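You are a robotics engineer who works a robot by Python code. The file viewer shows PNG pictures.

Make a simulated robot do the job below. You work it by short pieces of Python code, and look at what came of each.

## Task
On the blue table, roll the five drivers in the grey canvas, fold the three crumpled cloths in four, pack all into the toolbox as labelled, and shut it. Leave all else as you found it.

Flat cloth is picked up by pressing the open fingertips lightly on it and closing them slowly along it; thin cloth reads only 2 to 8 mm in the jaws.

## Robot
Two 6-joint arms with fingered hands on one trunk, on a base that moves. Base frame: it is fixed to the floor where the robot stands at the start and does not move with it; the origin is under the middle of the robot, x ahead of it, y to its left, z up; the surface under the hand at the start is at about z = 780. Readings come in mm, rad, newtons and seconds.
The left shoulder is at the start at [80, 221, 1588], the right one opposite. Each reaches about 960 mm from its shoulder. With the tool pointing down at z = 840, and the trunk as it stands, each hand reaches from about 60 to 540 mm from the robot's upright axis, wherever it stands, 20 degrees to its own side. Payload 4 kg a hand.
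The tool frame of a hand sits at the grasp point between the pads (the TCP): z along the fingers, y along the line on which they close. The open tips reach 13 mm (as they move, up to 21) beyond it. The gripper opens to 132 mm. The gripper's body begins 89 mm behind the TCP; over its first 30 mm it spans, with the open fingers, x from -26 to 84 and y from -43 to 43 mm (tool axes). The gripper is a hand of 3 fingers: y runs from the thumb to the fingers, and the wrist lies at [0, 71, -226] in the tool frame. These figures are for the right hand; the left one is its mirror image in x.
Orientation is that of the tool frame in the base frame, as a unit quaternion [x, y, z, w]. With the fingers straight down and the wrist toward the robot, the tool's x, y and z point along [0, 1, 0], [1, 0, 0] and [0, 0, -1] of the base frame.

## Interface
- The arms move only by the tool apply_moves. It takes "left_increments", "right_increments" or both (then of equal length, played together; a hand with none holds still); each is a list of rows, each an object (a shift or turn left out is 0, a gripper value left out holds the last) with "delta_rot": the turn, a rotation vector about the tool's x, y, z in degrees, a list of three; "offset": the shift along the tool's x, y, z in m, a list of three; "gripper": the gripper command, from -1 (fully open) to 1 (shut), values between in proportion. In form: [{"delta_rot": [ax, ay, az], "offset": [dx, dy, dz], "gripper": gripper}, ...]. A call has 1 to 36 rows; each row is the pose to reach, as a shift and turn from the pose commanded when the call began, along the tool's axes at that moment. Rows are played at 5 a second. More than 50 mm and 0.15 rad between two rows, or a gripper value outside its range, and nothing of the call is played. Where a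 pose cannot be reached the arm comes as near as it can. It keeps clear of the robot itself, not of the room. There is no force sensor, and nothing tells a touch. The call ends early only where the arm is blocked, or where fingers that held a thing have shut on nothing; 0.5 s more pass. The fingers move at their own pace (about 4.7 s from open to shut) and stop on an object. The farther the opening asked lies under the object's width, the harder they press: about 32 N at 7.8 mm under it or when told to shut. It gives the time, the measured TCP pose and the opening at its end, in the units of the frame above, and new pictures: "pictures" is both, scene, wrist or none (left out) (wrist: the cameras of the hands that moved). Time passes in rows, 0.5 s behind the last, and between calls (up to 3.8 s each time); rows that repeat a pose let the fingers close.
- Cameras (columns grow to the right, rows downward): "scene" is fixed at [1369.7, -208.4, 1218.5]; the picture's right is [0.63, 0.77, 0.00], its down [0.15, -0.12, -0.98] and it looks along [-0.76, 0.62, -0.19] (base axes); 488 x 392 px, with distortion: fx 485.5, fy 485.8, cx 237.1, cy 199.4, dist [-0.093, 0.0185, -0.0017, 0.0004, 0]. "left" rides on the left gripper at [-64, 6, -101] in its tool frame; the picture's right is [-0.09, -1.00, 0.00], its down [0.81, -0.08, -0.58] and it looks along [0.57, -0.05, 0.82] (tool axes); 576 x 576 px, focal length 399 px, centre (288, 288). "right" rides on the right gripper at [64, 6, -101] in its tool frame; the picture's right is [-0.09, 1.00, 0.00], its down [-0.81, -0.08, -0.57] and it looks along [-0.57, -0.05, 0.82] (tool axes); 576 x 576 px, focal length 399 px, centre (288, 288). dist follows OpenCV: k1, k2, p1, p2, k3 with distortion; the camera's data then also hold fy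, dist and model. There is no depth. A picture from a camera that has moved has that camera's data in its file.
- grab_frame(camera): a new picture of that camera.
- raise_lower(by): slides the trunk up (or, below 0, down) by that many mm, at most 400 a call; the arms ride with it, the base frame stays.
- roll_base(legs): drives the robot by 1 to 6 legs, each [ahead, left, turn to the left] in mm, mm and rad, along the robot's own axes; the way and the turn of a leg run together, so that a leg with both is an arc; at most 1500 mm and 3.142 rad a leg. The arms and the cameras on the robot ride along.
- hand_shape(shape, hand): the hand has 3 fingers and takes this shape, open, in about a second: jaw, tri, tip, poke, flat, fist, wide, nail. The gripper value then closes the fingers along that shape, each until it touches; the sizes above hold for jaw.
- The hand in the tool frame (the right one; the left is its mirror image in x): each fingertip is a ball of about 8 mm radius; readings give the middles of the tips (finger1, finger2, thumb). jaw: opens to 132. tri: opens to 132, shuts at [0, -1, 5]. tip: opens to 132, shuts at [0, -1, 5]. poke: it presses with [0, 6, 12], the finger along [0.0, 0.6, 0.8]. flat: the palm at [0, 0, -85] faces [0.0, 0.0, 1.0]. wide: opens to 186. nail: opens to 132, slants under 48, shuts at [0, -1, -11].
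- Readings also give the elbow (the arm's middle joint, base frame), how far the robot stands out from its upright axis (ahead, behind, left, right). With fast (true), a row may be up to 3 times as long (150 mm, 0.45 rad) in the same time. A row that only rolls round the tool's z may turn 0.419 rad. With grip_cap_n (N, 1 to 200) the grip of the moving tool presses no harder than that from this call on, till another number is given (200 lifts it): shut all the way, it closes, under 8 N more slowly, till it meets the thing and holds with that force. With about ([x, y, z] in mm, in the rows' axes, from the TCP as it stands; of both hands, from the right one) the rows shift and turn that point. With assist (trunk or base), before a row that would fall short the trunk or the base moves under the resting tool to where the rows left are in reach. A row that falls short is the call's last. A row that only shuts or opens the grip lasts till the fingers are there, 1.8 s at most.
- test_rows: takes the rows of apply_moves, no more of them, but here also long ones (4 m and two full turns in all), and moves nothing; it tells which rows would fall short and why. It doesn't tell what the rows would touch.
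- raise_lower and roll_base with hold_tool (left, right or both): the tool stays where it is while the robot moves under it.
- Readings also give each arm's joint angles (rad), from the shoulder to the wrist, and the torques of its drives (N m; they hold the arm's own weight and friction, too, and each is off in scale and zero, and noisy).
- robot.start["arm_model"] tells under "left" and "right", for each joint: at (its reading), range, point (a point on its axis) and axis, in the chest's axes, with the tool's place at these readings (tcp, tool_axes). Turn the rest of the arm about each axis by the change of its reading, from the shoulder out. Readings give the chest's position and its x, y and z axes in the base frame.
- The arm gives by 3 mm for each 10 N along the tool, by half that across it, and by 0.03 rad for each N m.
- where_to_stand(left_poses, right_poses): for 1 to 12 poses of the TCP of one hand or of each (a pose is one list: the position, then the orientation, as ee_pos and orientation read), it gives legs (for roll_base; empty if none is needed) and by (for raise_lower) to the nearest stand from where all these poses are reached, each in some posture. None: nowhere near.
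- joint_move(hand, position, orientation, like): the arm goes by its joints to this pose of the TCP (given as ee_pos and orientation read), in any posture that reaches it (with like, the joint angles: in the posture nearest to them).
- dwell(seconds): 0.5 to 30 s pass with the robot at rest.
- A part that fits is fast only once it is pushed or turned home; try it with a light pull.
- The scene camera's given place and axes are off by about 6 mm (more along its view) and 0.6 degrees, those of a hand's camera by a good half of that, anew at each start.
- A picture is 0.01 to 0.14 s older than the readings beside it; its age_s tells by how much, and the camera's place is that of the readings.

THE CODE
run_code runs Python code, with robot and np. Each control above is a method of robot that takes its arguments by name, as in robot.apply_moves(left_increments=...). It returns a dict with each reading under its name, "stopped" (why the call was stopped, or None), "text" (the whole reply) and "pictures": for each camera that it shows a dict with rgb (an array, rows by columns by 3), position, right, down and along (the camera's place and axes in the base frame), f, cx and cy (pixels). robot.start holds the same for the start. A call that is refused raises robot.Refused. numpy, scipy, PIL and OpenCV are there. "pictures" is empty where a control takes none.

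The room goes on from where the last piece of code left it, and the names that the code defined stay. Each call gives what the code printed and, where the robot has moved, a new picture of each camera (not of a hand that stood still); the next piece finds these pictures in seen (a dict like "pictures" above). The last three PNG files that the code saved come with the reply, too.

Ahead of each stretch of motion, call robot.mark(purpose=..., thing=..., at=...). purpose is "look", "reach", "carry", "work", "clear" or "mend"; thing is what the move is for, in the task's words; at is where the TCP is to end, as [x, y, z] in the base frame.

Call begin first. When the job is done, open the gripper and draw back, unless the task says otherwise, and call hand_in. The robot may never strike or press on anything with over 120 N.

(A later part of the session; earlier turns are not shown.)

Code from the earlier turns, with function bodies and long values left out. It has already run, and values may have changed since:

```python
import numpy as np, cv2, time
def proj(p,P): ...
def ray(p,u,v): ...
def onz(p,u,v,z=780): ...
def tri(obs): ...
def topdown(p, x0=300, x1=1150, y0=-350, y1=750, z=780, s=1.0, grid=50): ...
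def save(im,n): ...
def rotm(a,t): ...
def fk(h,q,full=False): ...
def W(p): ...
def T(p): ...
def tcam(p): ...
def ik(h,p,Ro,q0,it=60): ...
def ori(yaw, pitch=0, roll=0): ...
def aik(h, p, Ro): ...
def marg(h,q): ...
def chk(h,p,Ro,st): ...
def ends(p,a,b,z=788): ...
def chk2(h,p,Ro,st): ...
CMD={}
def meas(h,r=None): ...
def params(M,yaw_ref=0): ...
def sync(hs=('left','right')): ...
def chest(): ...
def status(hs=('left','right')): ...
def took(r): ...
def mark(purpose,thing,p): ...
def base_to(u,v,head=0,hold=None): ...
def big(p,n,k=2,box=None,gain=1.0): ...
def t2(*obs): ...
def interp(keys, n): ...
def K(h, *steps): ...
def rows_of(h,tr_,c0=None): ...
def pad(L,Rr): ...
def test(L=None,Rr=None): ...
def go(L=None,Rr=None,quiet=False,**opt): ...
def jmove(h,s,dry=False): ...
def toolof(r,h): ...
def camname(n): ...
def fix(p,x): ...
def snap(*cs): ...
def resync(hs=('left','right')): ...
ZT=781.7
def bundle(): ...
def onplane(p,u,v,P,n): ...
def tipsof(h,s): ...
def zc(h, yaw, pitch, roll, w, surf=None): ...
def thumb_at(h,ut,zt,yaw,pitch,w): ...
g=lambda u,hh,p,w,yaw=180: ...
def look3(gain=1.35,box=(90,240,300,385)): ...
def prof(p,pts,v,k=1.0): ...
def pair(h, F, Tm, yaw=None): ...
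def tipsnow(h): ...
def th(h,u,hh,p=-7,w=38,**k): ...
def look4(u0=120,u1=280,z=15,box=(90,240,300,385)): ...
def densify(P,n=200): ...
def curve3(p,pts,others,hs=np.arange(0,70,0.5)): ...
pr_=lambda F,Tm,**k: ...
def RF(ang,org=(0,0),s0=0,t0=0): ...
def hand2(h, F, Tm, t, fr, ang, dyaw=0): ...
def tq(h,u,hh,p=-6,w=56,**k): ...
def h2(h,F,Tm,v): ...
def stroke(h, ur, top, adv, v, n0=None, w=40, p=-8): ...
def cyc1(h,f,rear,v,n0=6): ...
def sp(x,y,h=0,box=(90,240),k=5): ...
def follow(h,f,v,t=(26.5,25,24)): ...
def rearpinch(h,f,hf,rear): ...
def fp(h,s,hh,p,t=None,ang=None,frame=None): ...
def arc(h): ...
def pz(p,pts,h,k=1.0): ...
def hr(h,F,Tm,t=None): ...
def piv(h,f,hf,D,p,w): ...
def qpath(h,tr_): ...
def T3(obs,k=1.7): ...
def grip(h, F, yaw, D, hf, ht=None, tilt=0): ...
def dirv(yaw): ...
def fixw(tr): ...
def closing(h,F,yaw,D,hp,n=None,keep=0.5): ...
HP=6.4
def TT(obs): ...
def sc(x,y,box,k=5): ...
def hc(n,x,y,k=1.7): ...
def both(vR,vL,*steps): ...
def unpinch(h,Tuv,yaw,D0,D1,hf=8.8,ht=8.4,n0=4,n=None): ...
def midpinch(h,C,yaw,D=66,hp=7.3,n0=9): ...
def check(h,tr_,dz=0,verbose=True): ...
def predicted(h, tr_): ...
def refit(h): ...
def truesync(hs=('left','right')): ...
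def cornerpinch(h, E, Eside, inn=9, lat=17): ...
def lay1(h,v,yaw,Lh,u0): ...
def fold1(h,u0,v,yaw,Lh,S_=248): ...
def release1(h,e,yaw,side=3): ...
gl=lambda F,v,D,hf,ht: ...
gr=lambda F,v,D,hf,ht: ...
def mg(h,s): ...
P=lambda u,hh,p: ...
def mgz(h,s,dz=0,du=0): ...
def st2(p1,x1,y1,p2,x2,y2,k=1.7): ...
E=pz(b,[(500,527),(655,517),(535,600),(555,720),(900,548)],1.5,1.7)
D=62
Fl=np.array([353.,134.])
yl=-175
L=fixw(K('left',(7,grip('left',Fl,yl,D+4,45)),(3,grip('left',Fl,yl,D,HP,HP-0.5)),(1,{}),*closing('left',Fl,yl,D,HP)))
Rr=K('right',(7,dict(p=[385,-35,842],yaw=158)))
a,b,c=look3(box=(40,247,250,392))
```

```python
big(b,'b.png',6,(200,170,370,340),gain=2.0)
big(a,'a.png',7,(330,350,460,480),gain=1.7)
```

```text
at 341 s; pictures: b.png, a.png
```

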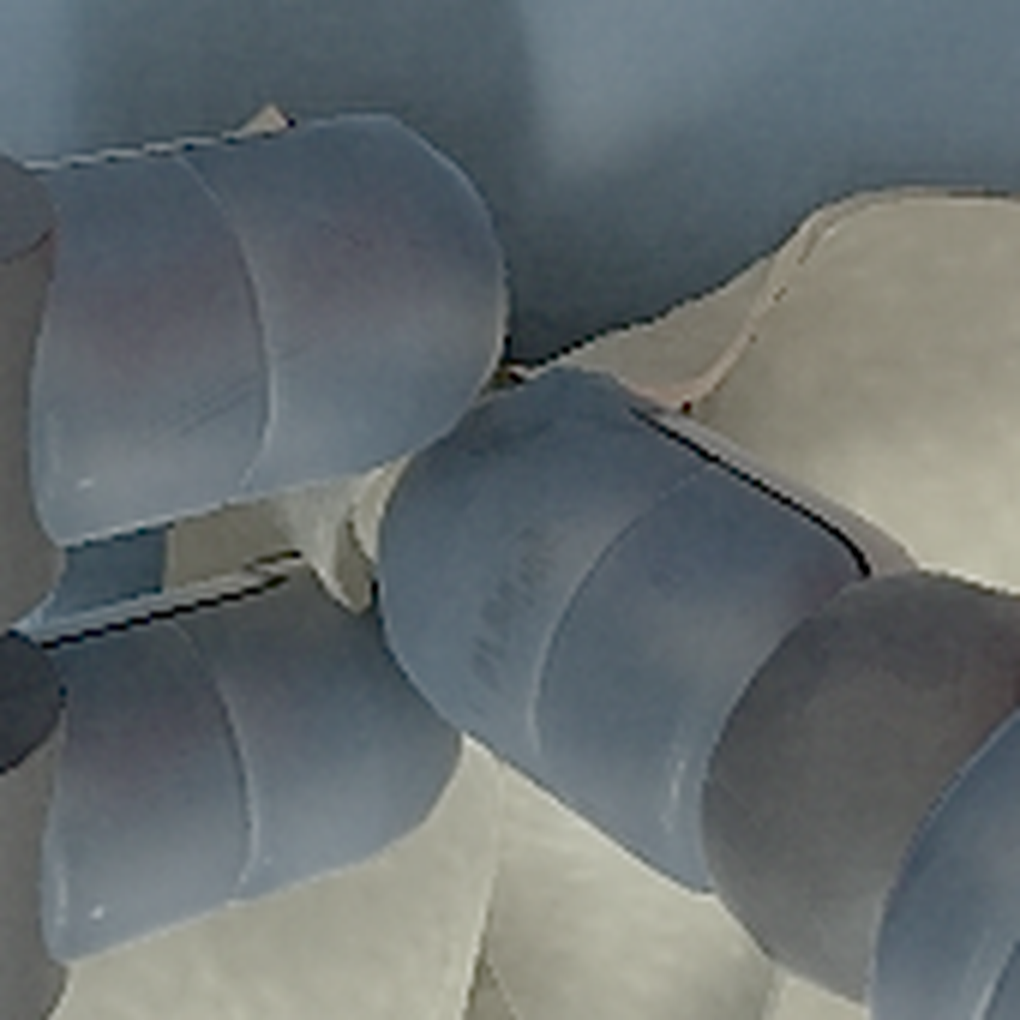

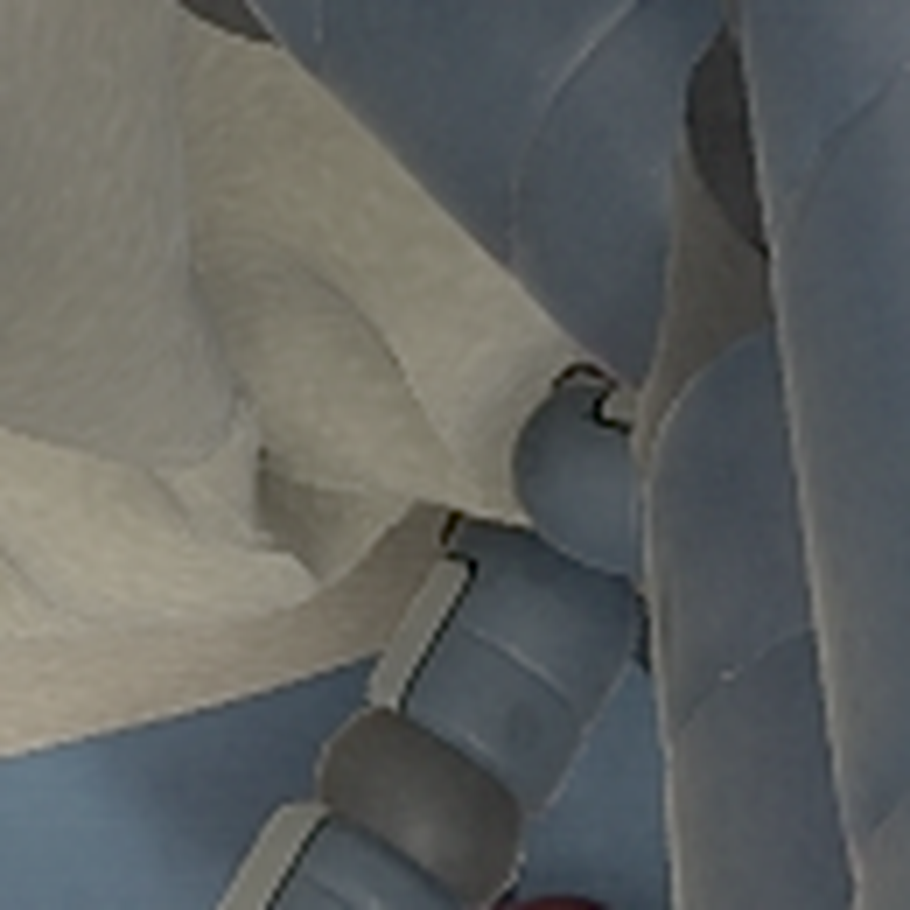

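```python
L=K('left',(4,dict(dz=36)))
mark('work','beige cloth',L[-1])
try: go(L,None)
except RuntimeError: sync()
a,b,c=look3(box=(40,247,250,392))
big(a,'c.png',5,(300,330,480,500),gain=1.7)
```

```text
left: 4 rows, step 11 mm 0.000 rad, margin 0.54, dq 0.03, elbow v 323, bad []
left: at [384.3 135.6 827.9] ang [-175.1   -2.4   -0.3] err [ 0.6 -1.  -0.5] [-0.1  0.  -0.1] w 8.8 (cmd 0) tips [[-12.2, 5.6, 1.7], [11.8, 5.8, 3.4], [0.6, -5.7, -0.1]]
    q [-0.6, 0.901, 0.0, 0.963, -0.407, -1.342, -2.468] tq [-2.3, 32.93, 0.19, 10.02, -0.25, 0.19, 0.04]
t 342.7 chest [-296.9  280.3 1199.9] stopped None
at 343 s; pictures: scene, left, a.png, b.png, c.png
```

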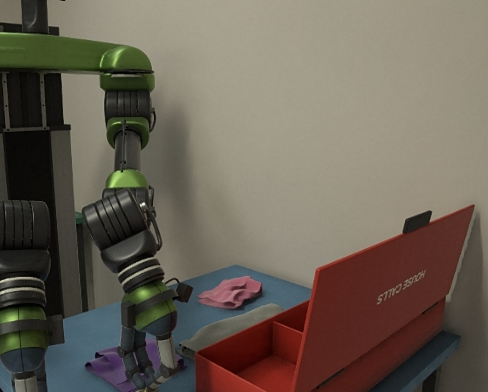

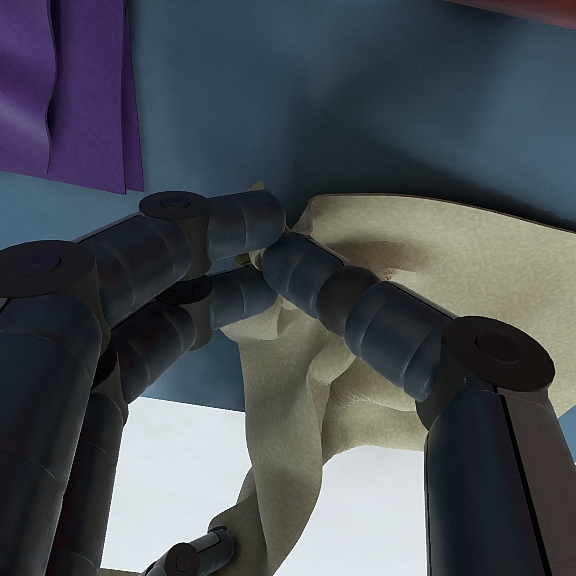

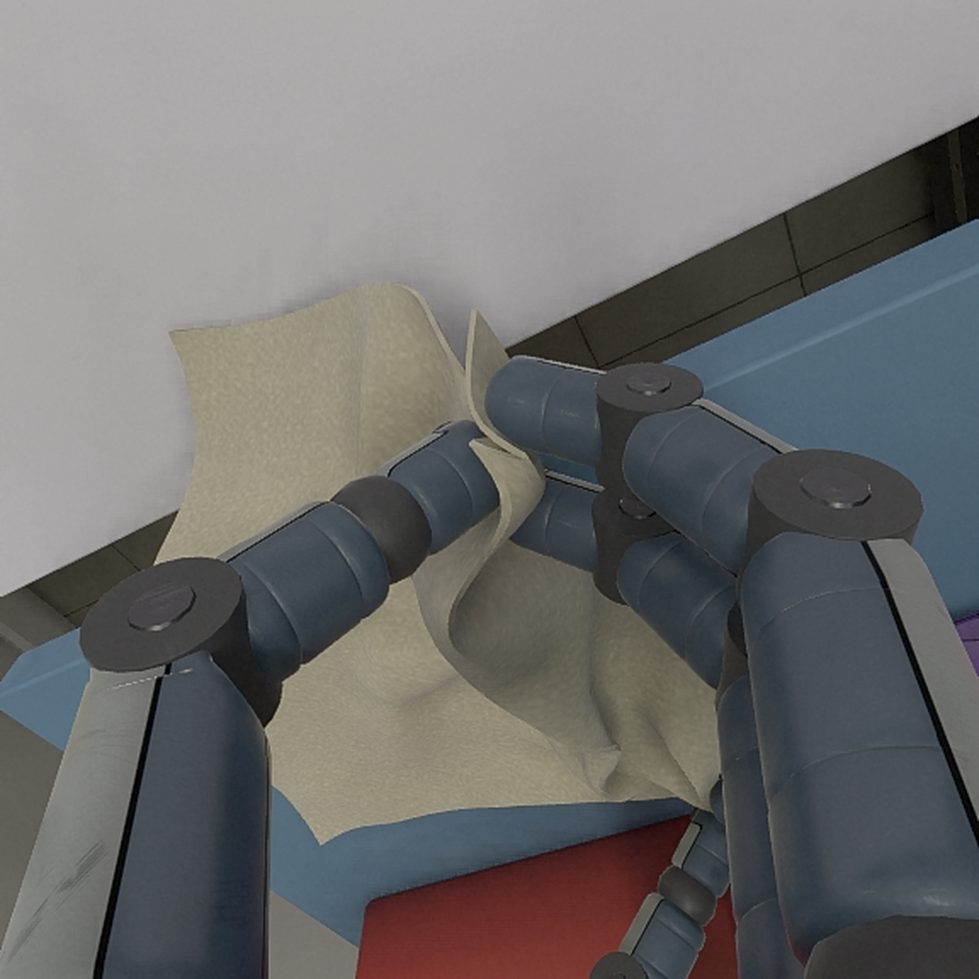

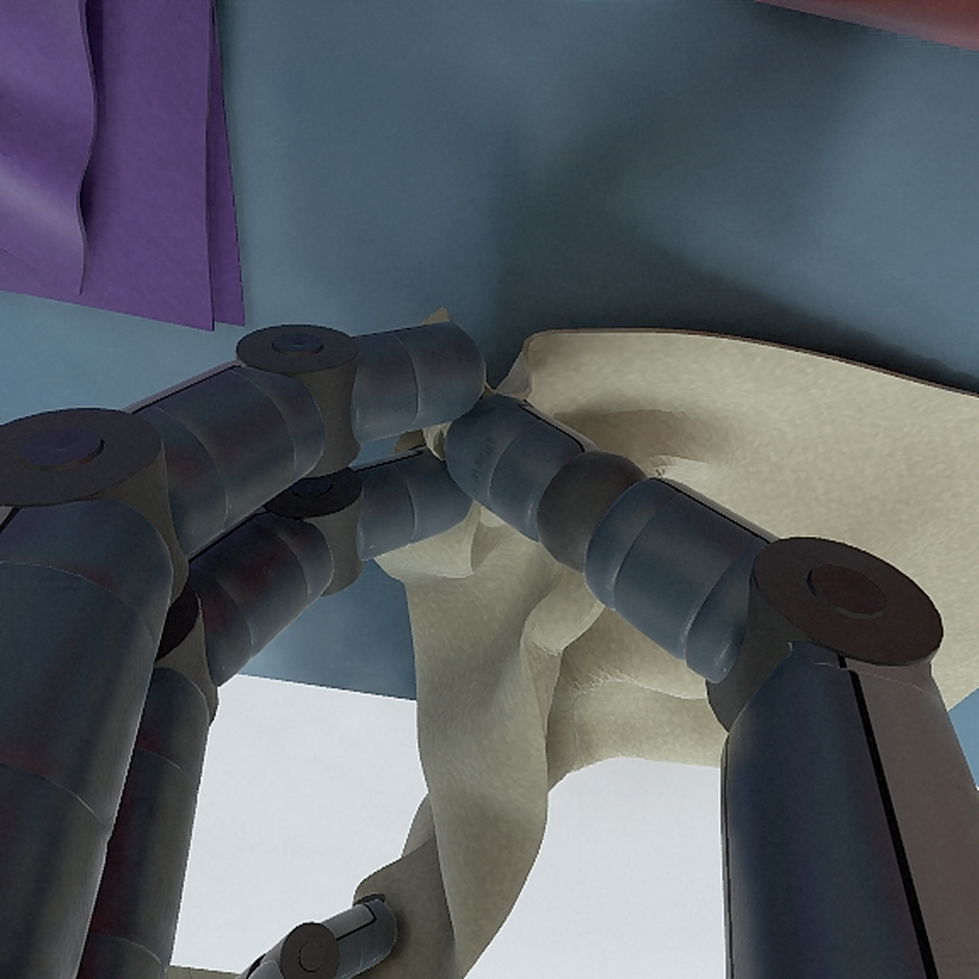

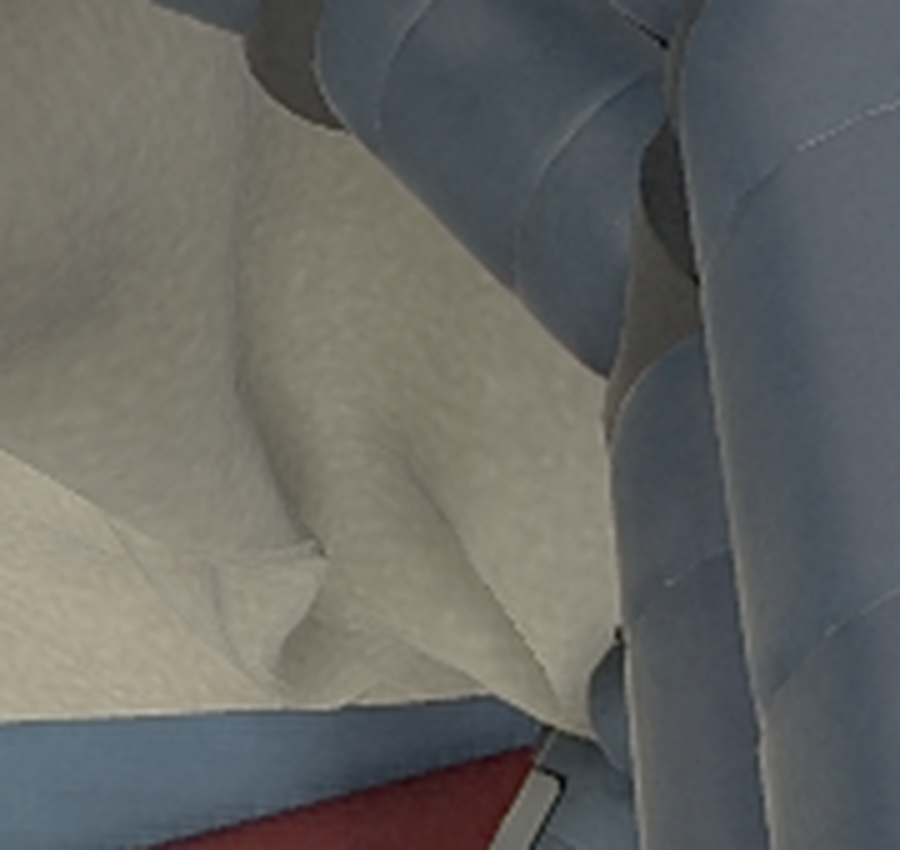

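```python
mark('work','beige cloth',[384,136,1058])
z0=chest()[0][2]
r=took(robot.raise_lower(by=228)); print(r['stopped'])
dz=chest()[0][2]-z0
for h in CMD: CMD[h][2]+=dz
status(['left','right'])
a,b,c=look3(box=(0,200,210,392))
```

```text
None
left: at [ 384.2  135.8 1054.5] ang [-175.1   -2.6   -0.3] err [ 0.5 -0.9  0.7] [-0.1 -0.1 -0.1] w 8.8 (cmd 0) tips [[-12.2, 5.6, 1.7], [11.8, 5.8, 3.4], [0.6, -5.7, -0.1]]
    q [-0.6, 0.897, 0.0, 0.972, -0.407, -1.349, -2.47] tq [-3.04, 33.07, 0.45, 10.02, -0.32, 0.18, -0.02]
right: at [ 384.8  -35.3 1068.5] ang [158.   -0.2   0. ] err [-0.2 -0.3  1.1] [ 0.  -0.2  0. ] w 7.8 (cmd 0) tips [[11.8, 7.6, 3.3], [-12.2, 6.8, 3.5], [0.1, -5.6, -0.2]]
    q [0.127, 0.583, 0.0, 1.595, -0.164, -1.496, -2.93] tq [1.23, 15.85, -0.72, 5.96, 0.03, 0.27, -0.01]
t 346.0 chest [-295.8  279.9 1425.3] stopped None
at 347 s; pictures: scene, right, left, a.png, b.png, c.png
```

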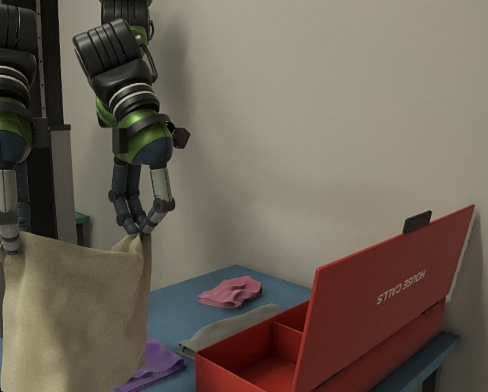

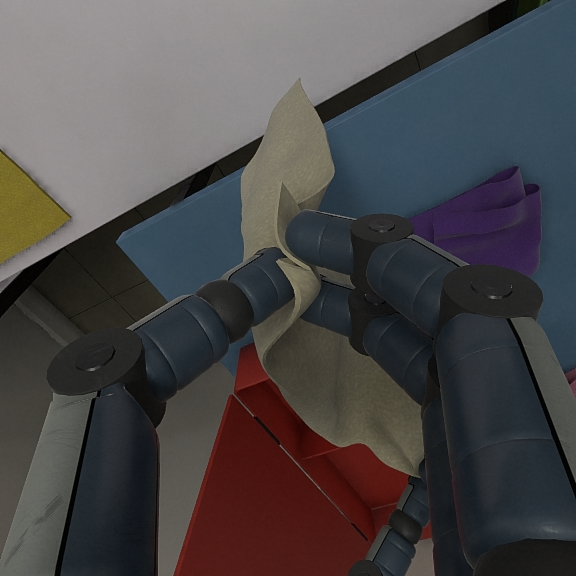

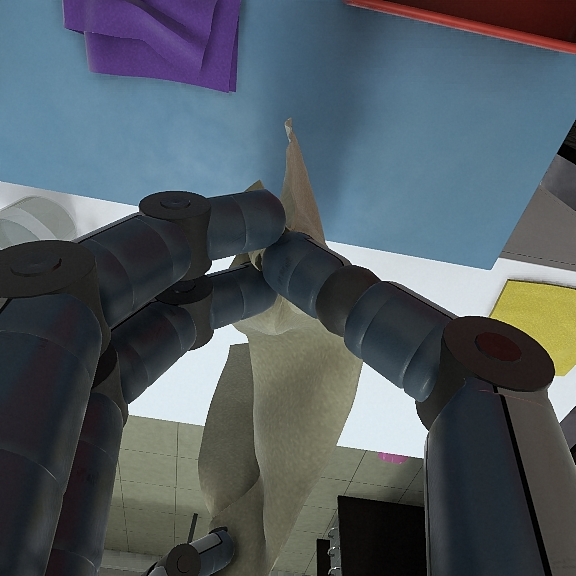

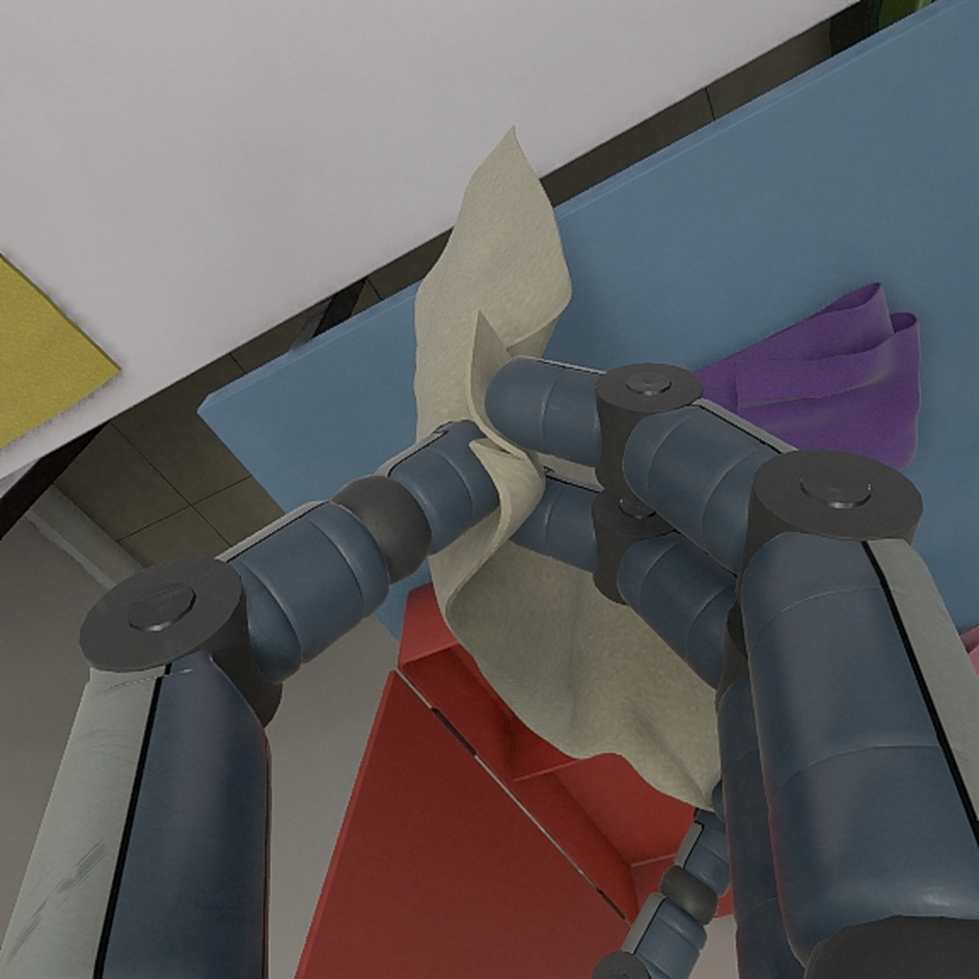

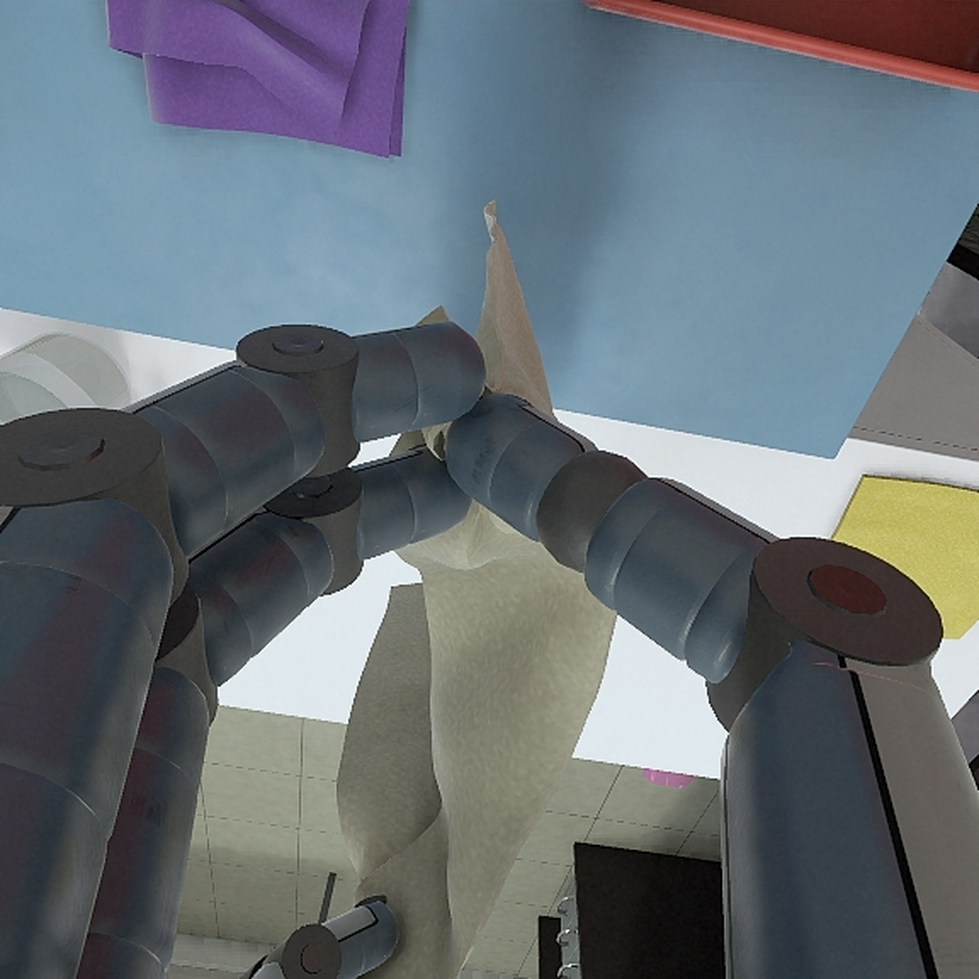

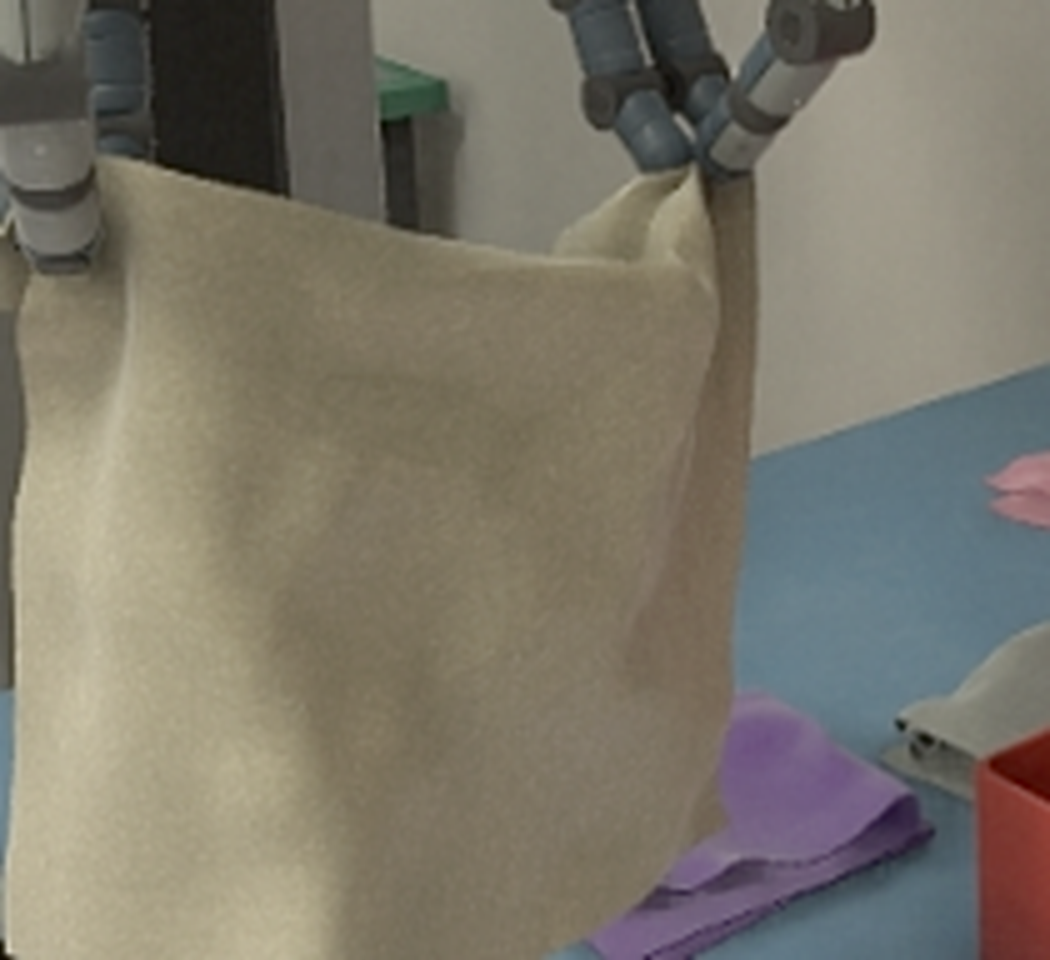

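```python
Rr=K('right',(8,dict(p=[230,25,1058],yaw=165,pitch=0,roll=0)),(8,dict(p=[75,112,1012],yaw=177)))
L=K('left',(8,dict(p=[230,215,1066],yaw=-177,pitch=0,roll=0)),(8,dict(p=[75,318,1036],yaw=-180)))
print(check('left',L),check('right',Rr)); print(np.linalg.norm((L-Rr)[:,:3],axis=1).round(0))
```

```text
left: 16 rows, step 29 mm 0.009 rad, margin 0.17, dq 0.12, elbow v 488, bad []
right: 16 rows, step 28 mm 0.033 rad, margin 0.01, dq 0.08, elbow v 61, bad []
True True
[174. 175. 177. 180. 182. 185. 188. 190. 193. 195. 198. 200. 203. 205. 206. 207.]
at 347 s; pictures: none, as the robot has not moved
```

```python
Rr=K('right',(8,dict(p=[230,25,1058],yaw=162,pitch=0,roll=0)),(8,dict(p=[75,112,1012],yaw=175)))
mark('carry','beige cloth',Rr[-1])
go(L,Rr)
a,b,c=look3(box=(0,180,210,385))
```

```text
left: 16 rows, step 29 mm 0.009 rad, margin 0.17, dq 0.12, elbow v 488, bad []
right: 16 rows, step 28 mm 0.037 rad, margin 0.06, dq 0.08, elbow v 61, bad []
left: at [  74.9  317.8 1038.1] ang [-180.    -0.1    0.3] err [-0.1 -0.2  2.1] [ 0.  -0.1  0.3] w 8.7 (cmd 0) tips [[-12.2, 5.6, 1.7], [11.8, 5.8, 3.4], [0.6, -5.7, -0.1]]
    q [-0.691, -0.042, 0.0, 2.398, -0.435, -1.765, -2.667] tq [-2.65, 10.23, 0.28, 8.38, -0.38, 0.45, 0.09]
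right: at [  74.4  112.  1015.4] ang [175.   -0.2   0. ] err [-0.6  0.   3.4] [-0.  -0.2  0. ] w 7.7 (cmd 0) tips [[11.8, 7.6, 3.3], [-12.2, 6.8, 3.5], [0.1, -5.6, -0.2]]
    q [-0.251, -0.251, 0.0, 2.513, -0.215, -1.592, -2.882] tq [0.36, 2.58, -1.08, 7.21, 0.02, 0.18, -0.08]
t 350.7 chest [-299.4  281.4 1425.4] stopped None
at 352 s; pictures: scene, right, left, a.png, b.png, c.png
```

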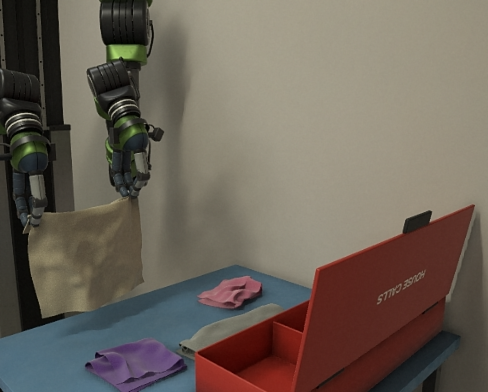

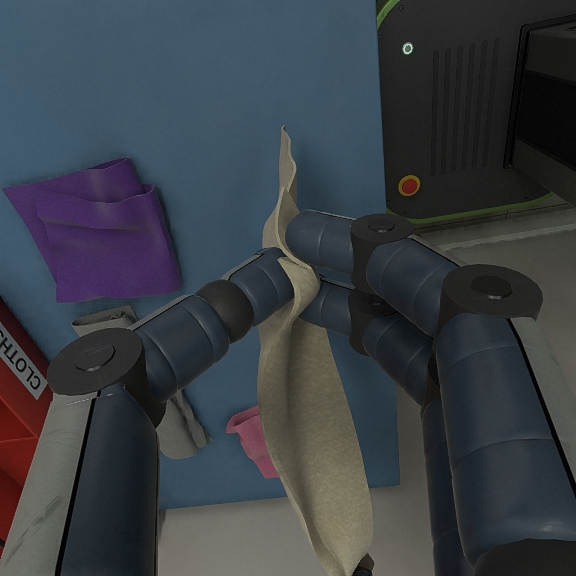

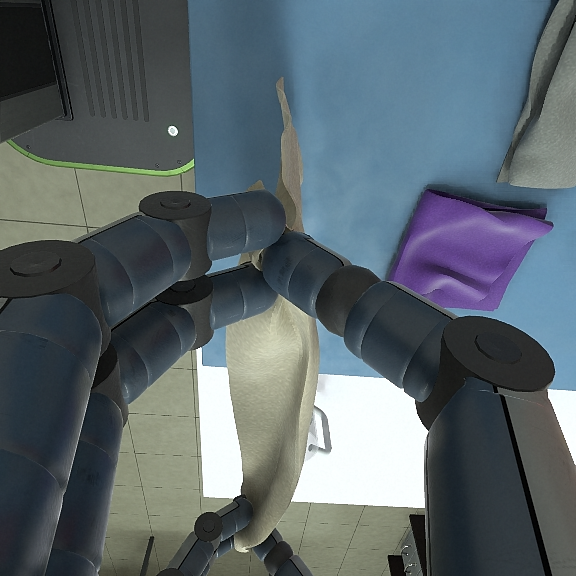

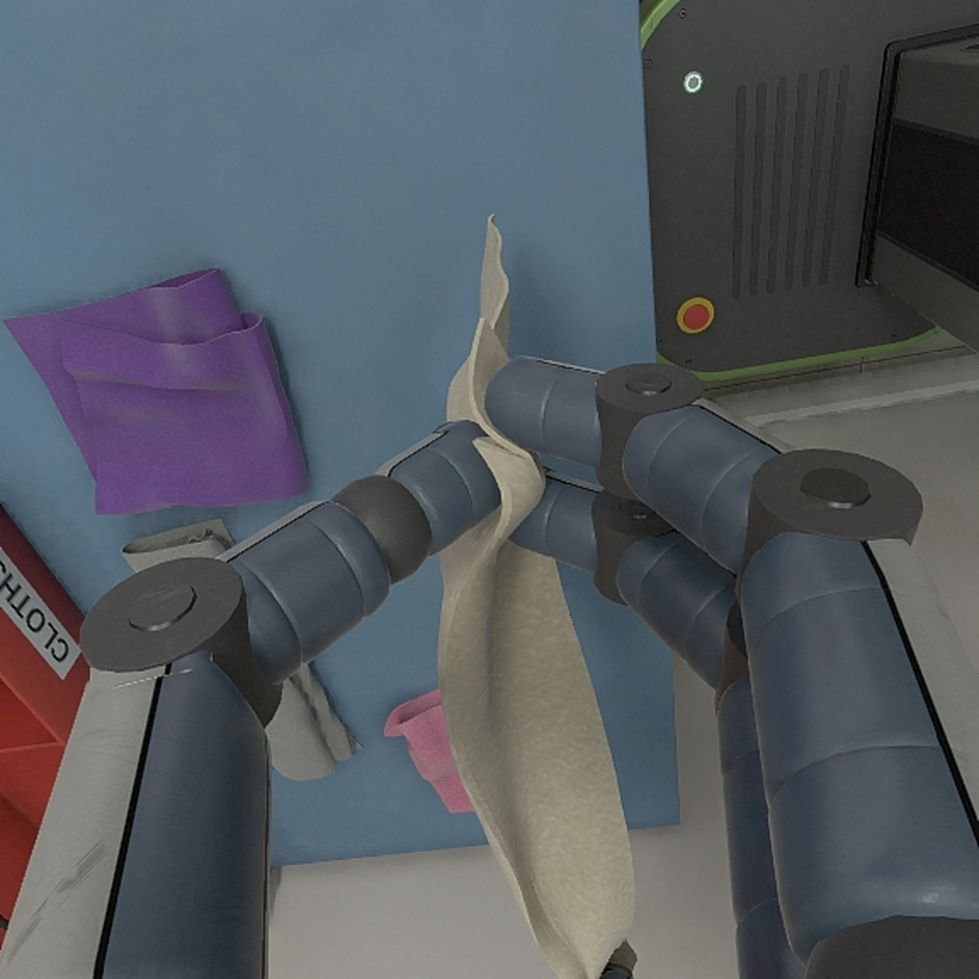

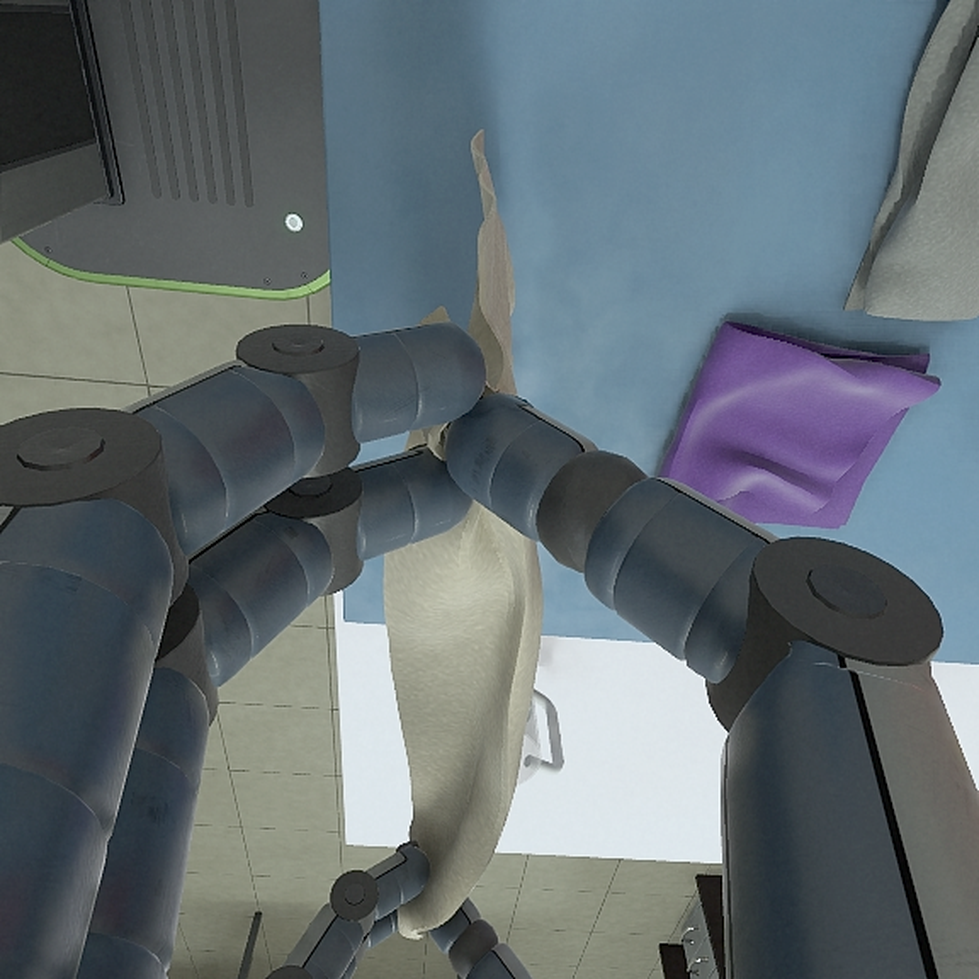

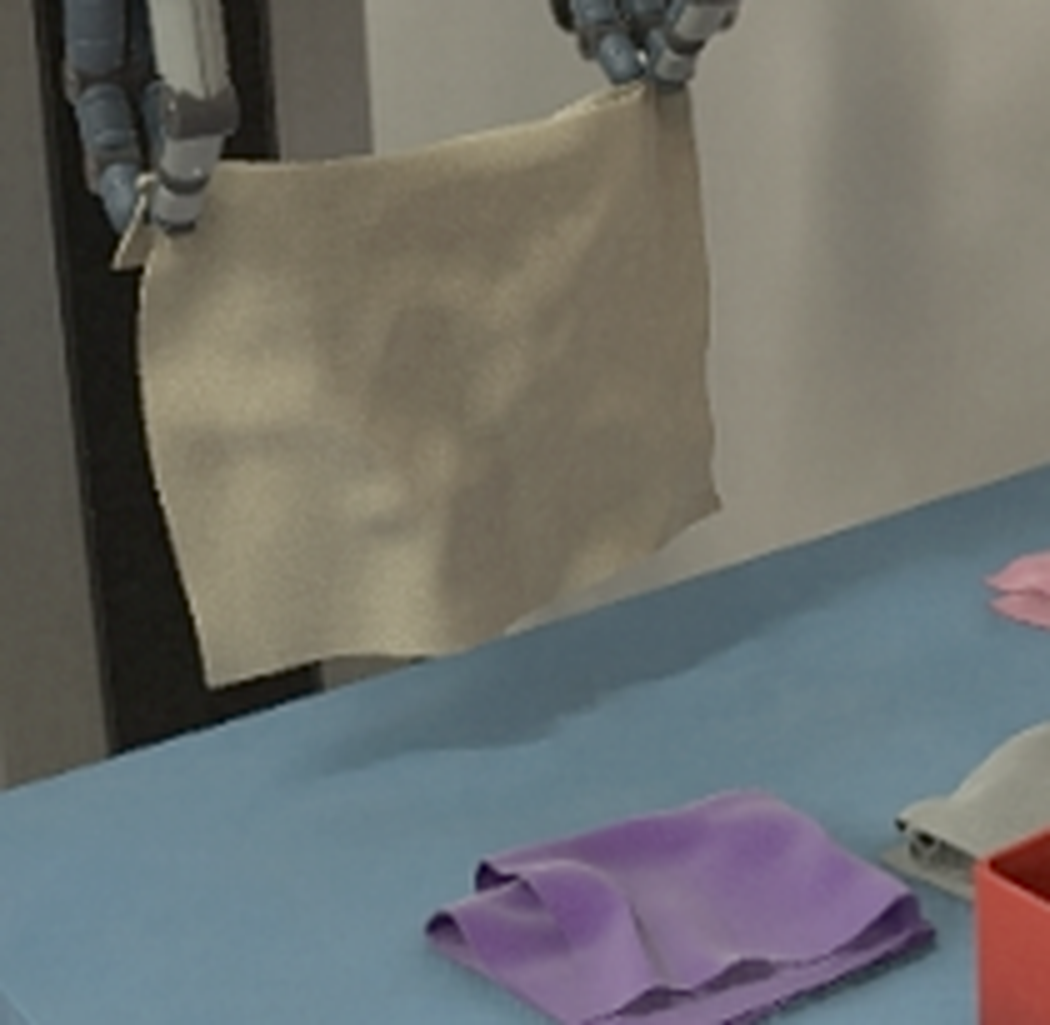

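```python
box=(0,180)
BR=TT([hc('right',492,214),sc(210,688,box)]);BL=TT([hc('left',483,130),sc(722,508,box)]);print(BR,BL)
print('width',np.linalg.norm(np.array(BR[0])-BL[0]))
print('right corner tip',TT([hc('right',482,318),sc(113,269,box)]))
print(tipsnow('left'),tipsnow('right'))
big(c,'c.png',10,(10,185,150,260),gain=1.4)
```

```text
([73.1, 110.8, 49.5], [1.2, 0.4]) ([72.7, 342.4, 61.2], [0.3, 0.1])
width 231.89568775637028
right corner tip ([72.9, 90.7, 214.2], [0.8, 0.1])
[[69.3, 330.0, 254.8], [69.1, 306.0, 252.9], [80.6, 317.2, 256.5]] [[65.8, 100.9, 230.4], [68.7, 124.8, 230.2], [80.0, 111.4, 233.9]]
at 352 s; pictures: c.png
```

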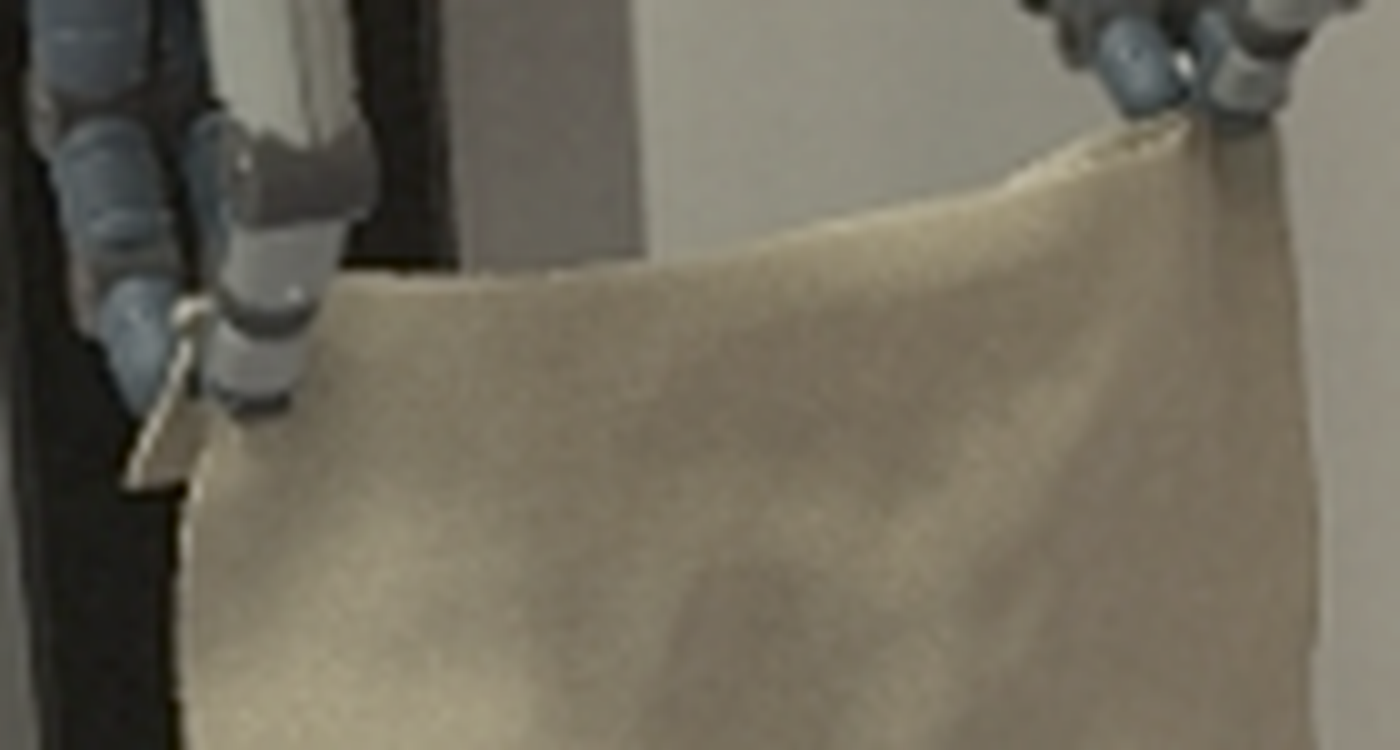

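```python
u0=42
def lay1b(h,v,yaw,Lh,u0):
    d=Lh-180
    return K(h,*[(n,dict(p=[u,v,ZT+3+hh],pitch=p,yaw=yaw,roll=0)) for n,u,hh,p in((3,u0+26,184+d,0),(2,u0+44,158+d,3),(6,u0+146+d*0.4,60+d*0.6,5))])
Rr=lay1b('right',110,177,182,u0);L=lay1b('left',321,-180,193,u0)
print(check('left',L),check('right',Rr));print(Rr[:,:3].round(0))
mark('work','beige cloth',Rr[-1])
go(L,Rr)
a,b,c=look3(box=(20,240,230,385))
```

```text
left: 11 rows, step 31 mm 0.029 rad, margin 0.20, dq 0.10, elbow v 519, bad []
right: 11 rows, step 30 mm 0.029 rad, margin 0.09, dq 0.10, elbow v 57, bad []
True True
[[  73.  111. 1001.]
 [  70.  110.  986.]
 [  68.  110.  971.]
 [  74.  110.  958.]
 [  86.  110.  945.]
 [ 101.  110.  928.]
 [ 120.  110.  909.]
 [ 142.  110.  888.]
 [ 163.  110.  870.]
 [ 179.  110.  855.]
 [ 189.  110.  846.]]
left: 11 rows, step 31 mm 0.029 rad, margin 0.20, dq 0.10, elbow v 519, bad []
right: 11 rows, step 30 mm 0.029 rad, margin 0.09, dq 0.10, elbow v 57, bad []
left: at [193.4 320.6 854.5] ang [-179.9    4.7   -0.1] err [ 0.2 -0.4  2. ] [ 0.1 -0.3 -0.1] w 8.7 (cmd 0) tips [[-12.2, 5.6, 1.7], [11.8, 5.8, 3.4], [0.6, -5.7, -0.1]]
    q [-0.511, -0.026, 0.0, 1.78, -0.401, -1.075, -2.562] tq [-2.54, 13.19, 0.57, 9.81, -0.46, 0.45, 0.06]
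right: at [187.7 110.1 848.8] ang [177.    4.7  -0.1] err [-1.1  0.1  2.9] [ 0.  -0.3 -0.1] w 7.7 (cmd 0) tips [[11.8, 7.6, 3.3], [-12.2, 6.8, 3.5], [0.1, -5.6, -0.2]]
    q [-0.166, -0.157, 0.0, 1.894, -0.183, -0.976, -2.88] tq [1.38, 4.23, -0.01, 7.04, -0.03, 0.42, 0.05]
t 355.4 chest [-298.5  281.5 1425.4] stopped None
at 355 s; pictures: scene, right, left, a.png, b.png, c.png
```

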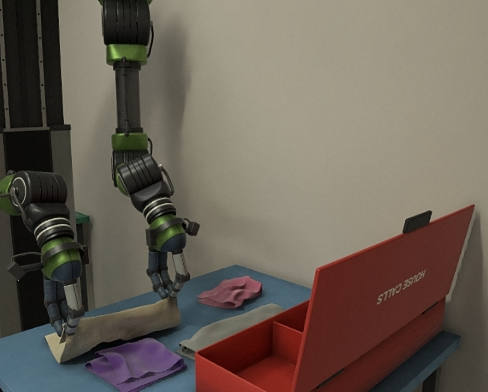

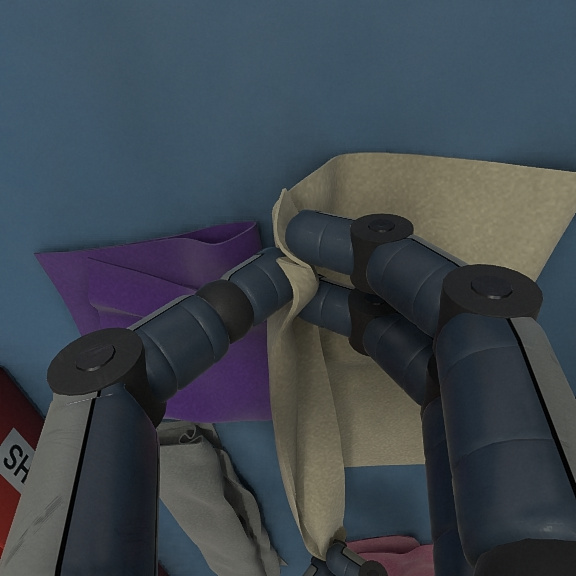

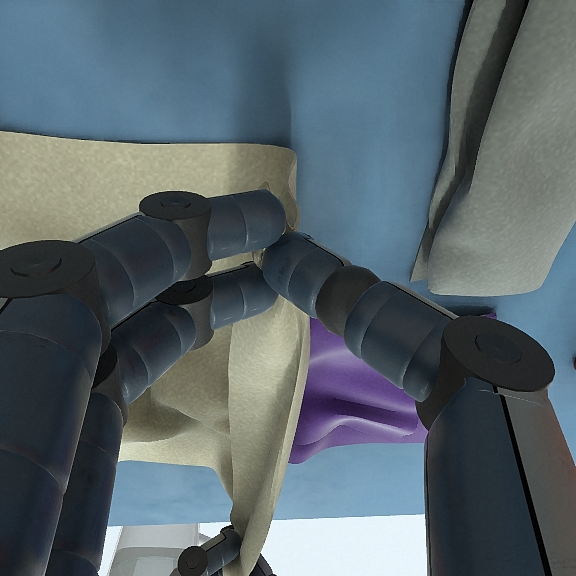

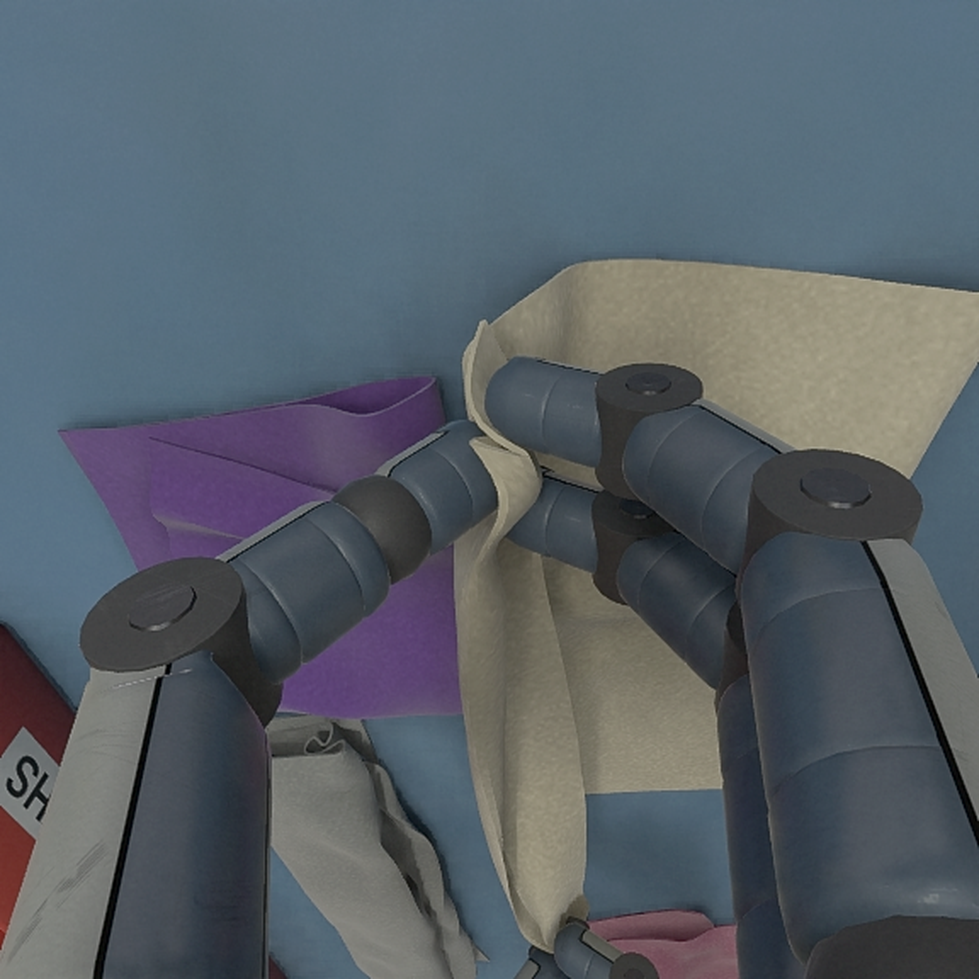

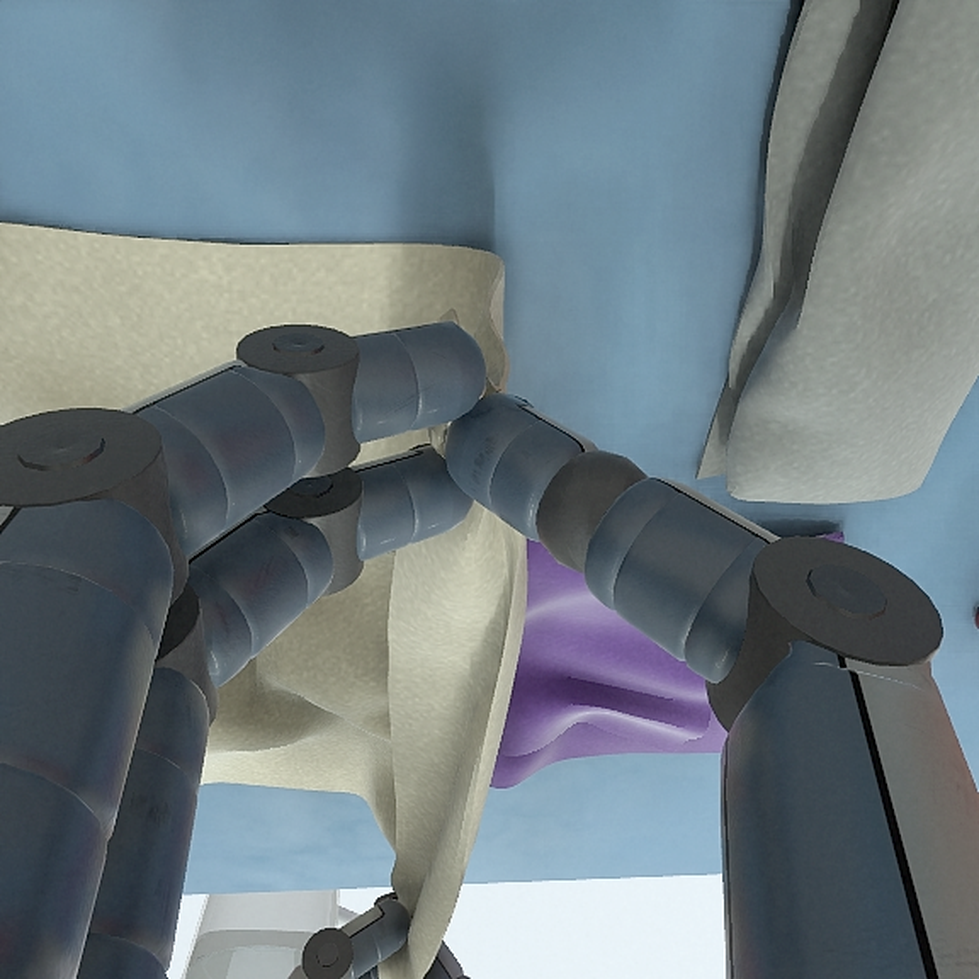

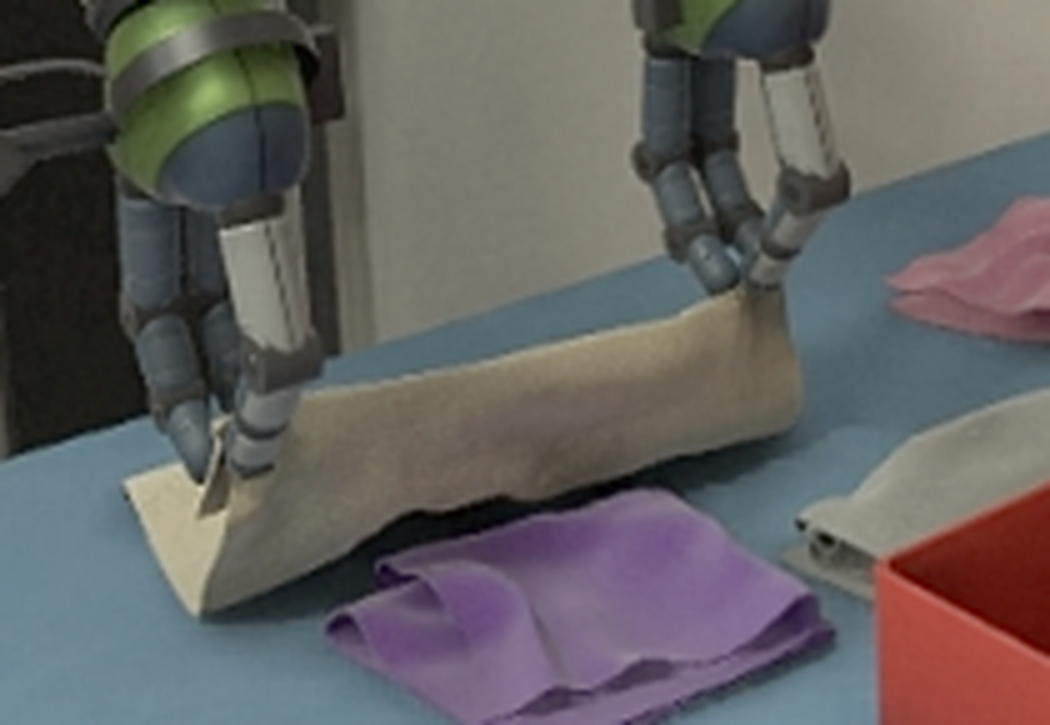

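```python
box=(20,240)
print('right corner (scene)',sp(122,482,1,box), sp(200,615,1,box), sp(790,430,5,box))
print('right cam',pz(a,[(978,292),(978,365),(912,475),(590,262),(720,790),(590,795)],1,1.7))
print('left cam',pz(b,[(0,223),(300,245),(480,250),(205,785),(360,795)],1,1.7))
```

```text
right corner (scene) [53.0, 120.0, 1.0] [168.0, 98.0, 1.0] [201.0, 331.0, 5.0]
right cam [[76.0, 114.0], [71.0, 133.0], [81.0, 167.0], [167.0, 95.0], [126.0, 327.0], [182.0, 330.0]]
left cam [[89.0, 331.0], [155.0, 331.0], [198.0, 333.0], [103.0, 107.0], [166.0, 97.0]]
at 355 s; pictures: none, as the robot has not moved
```

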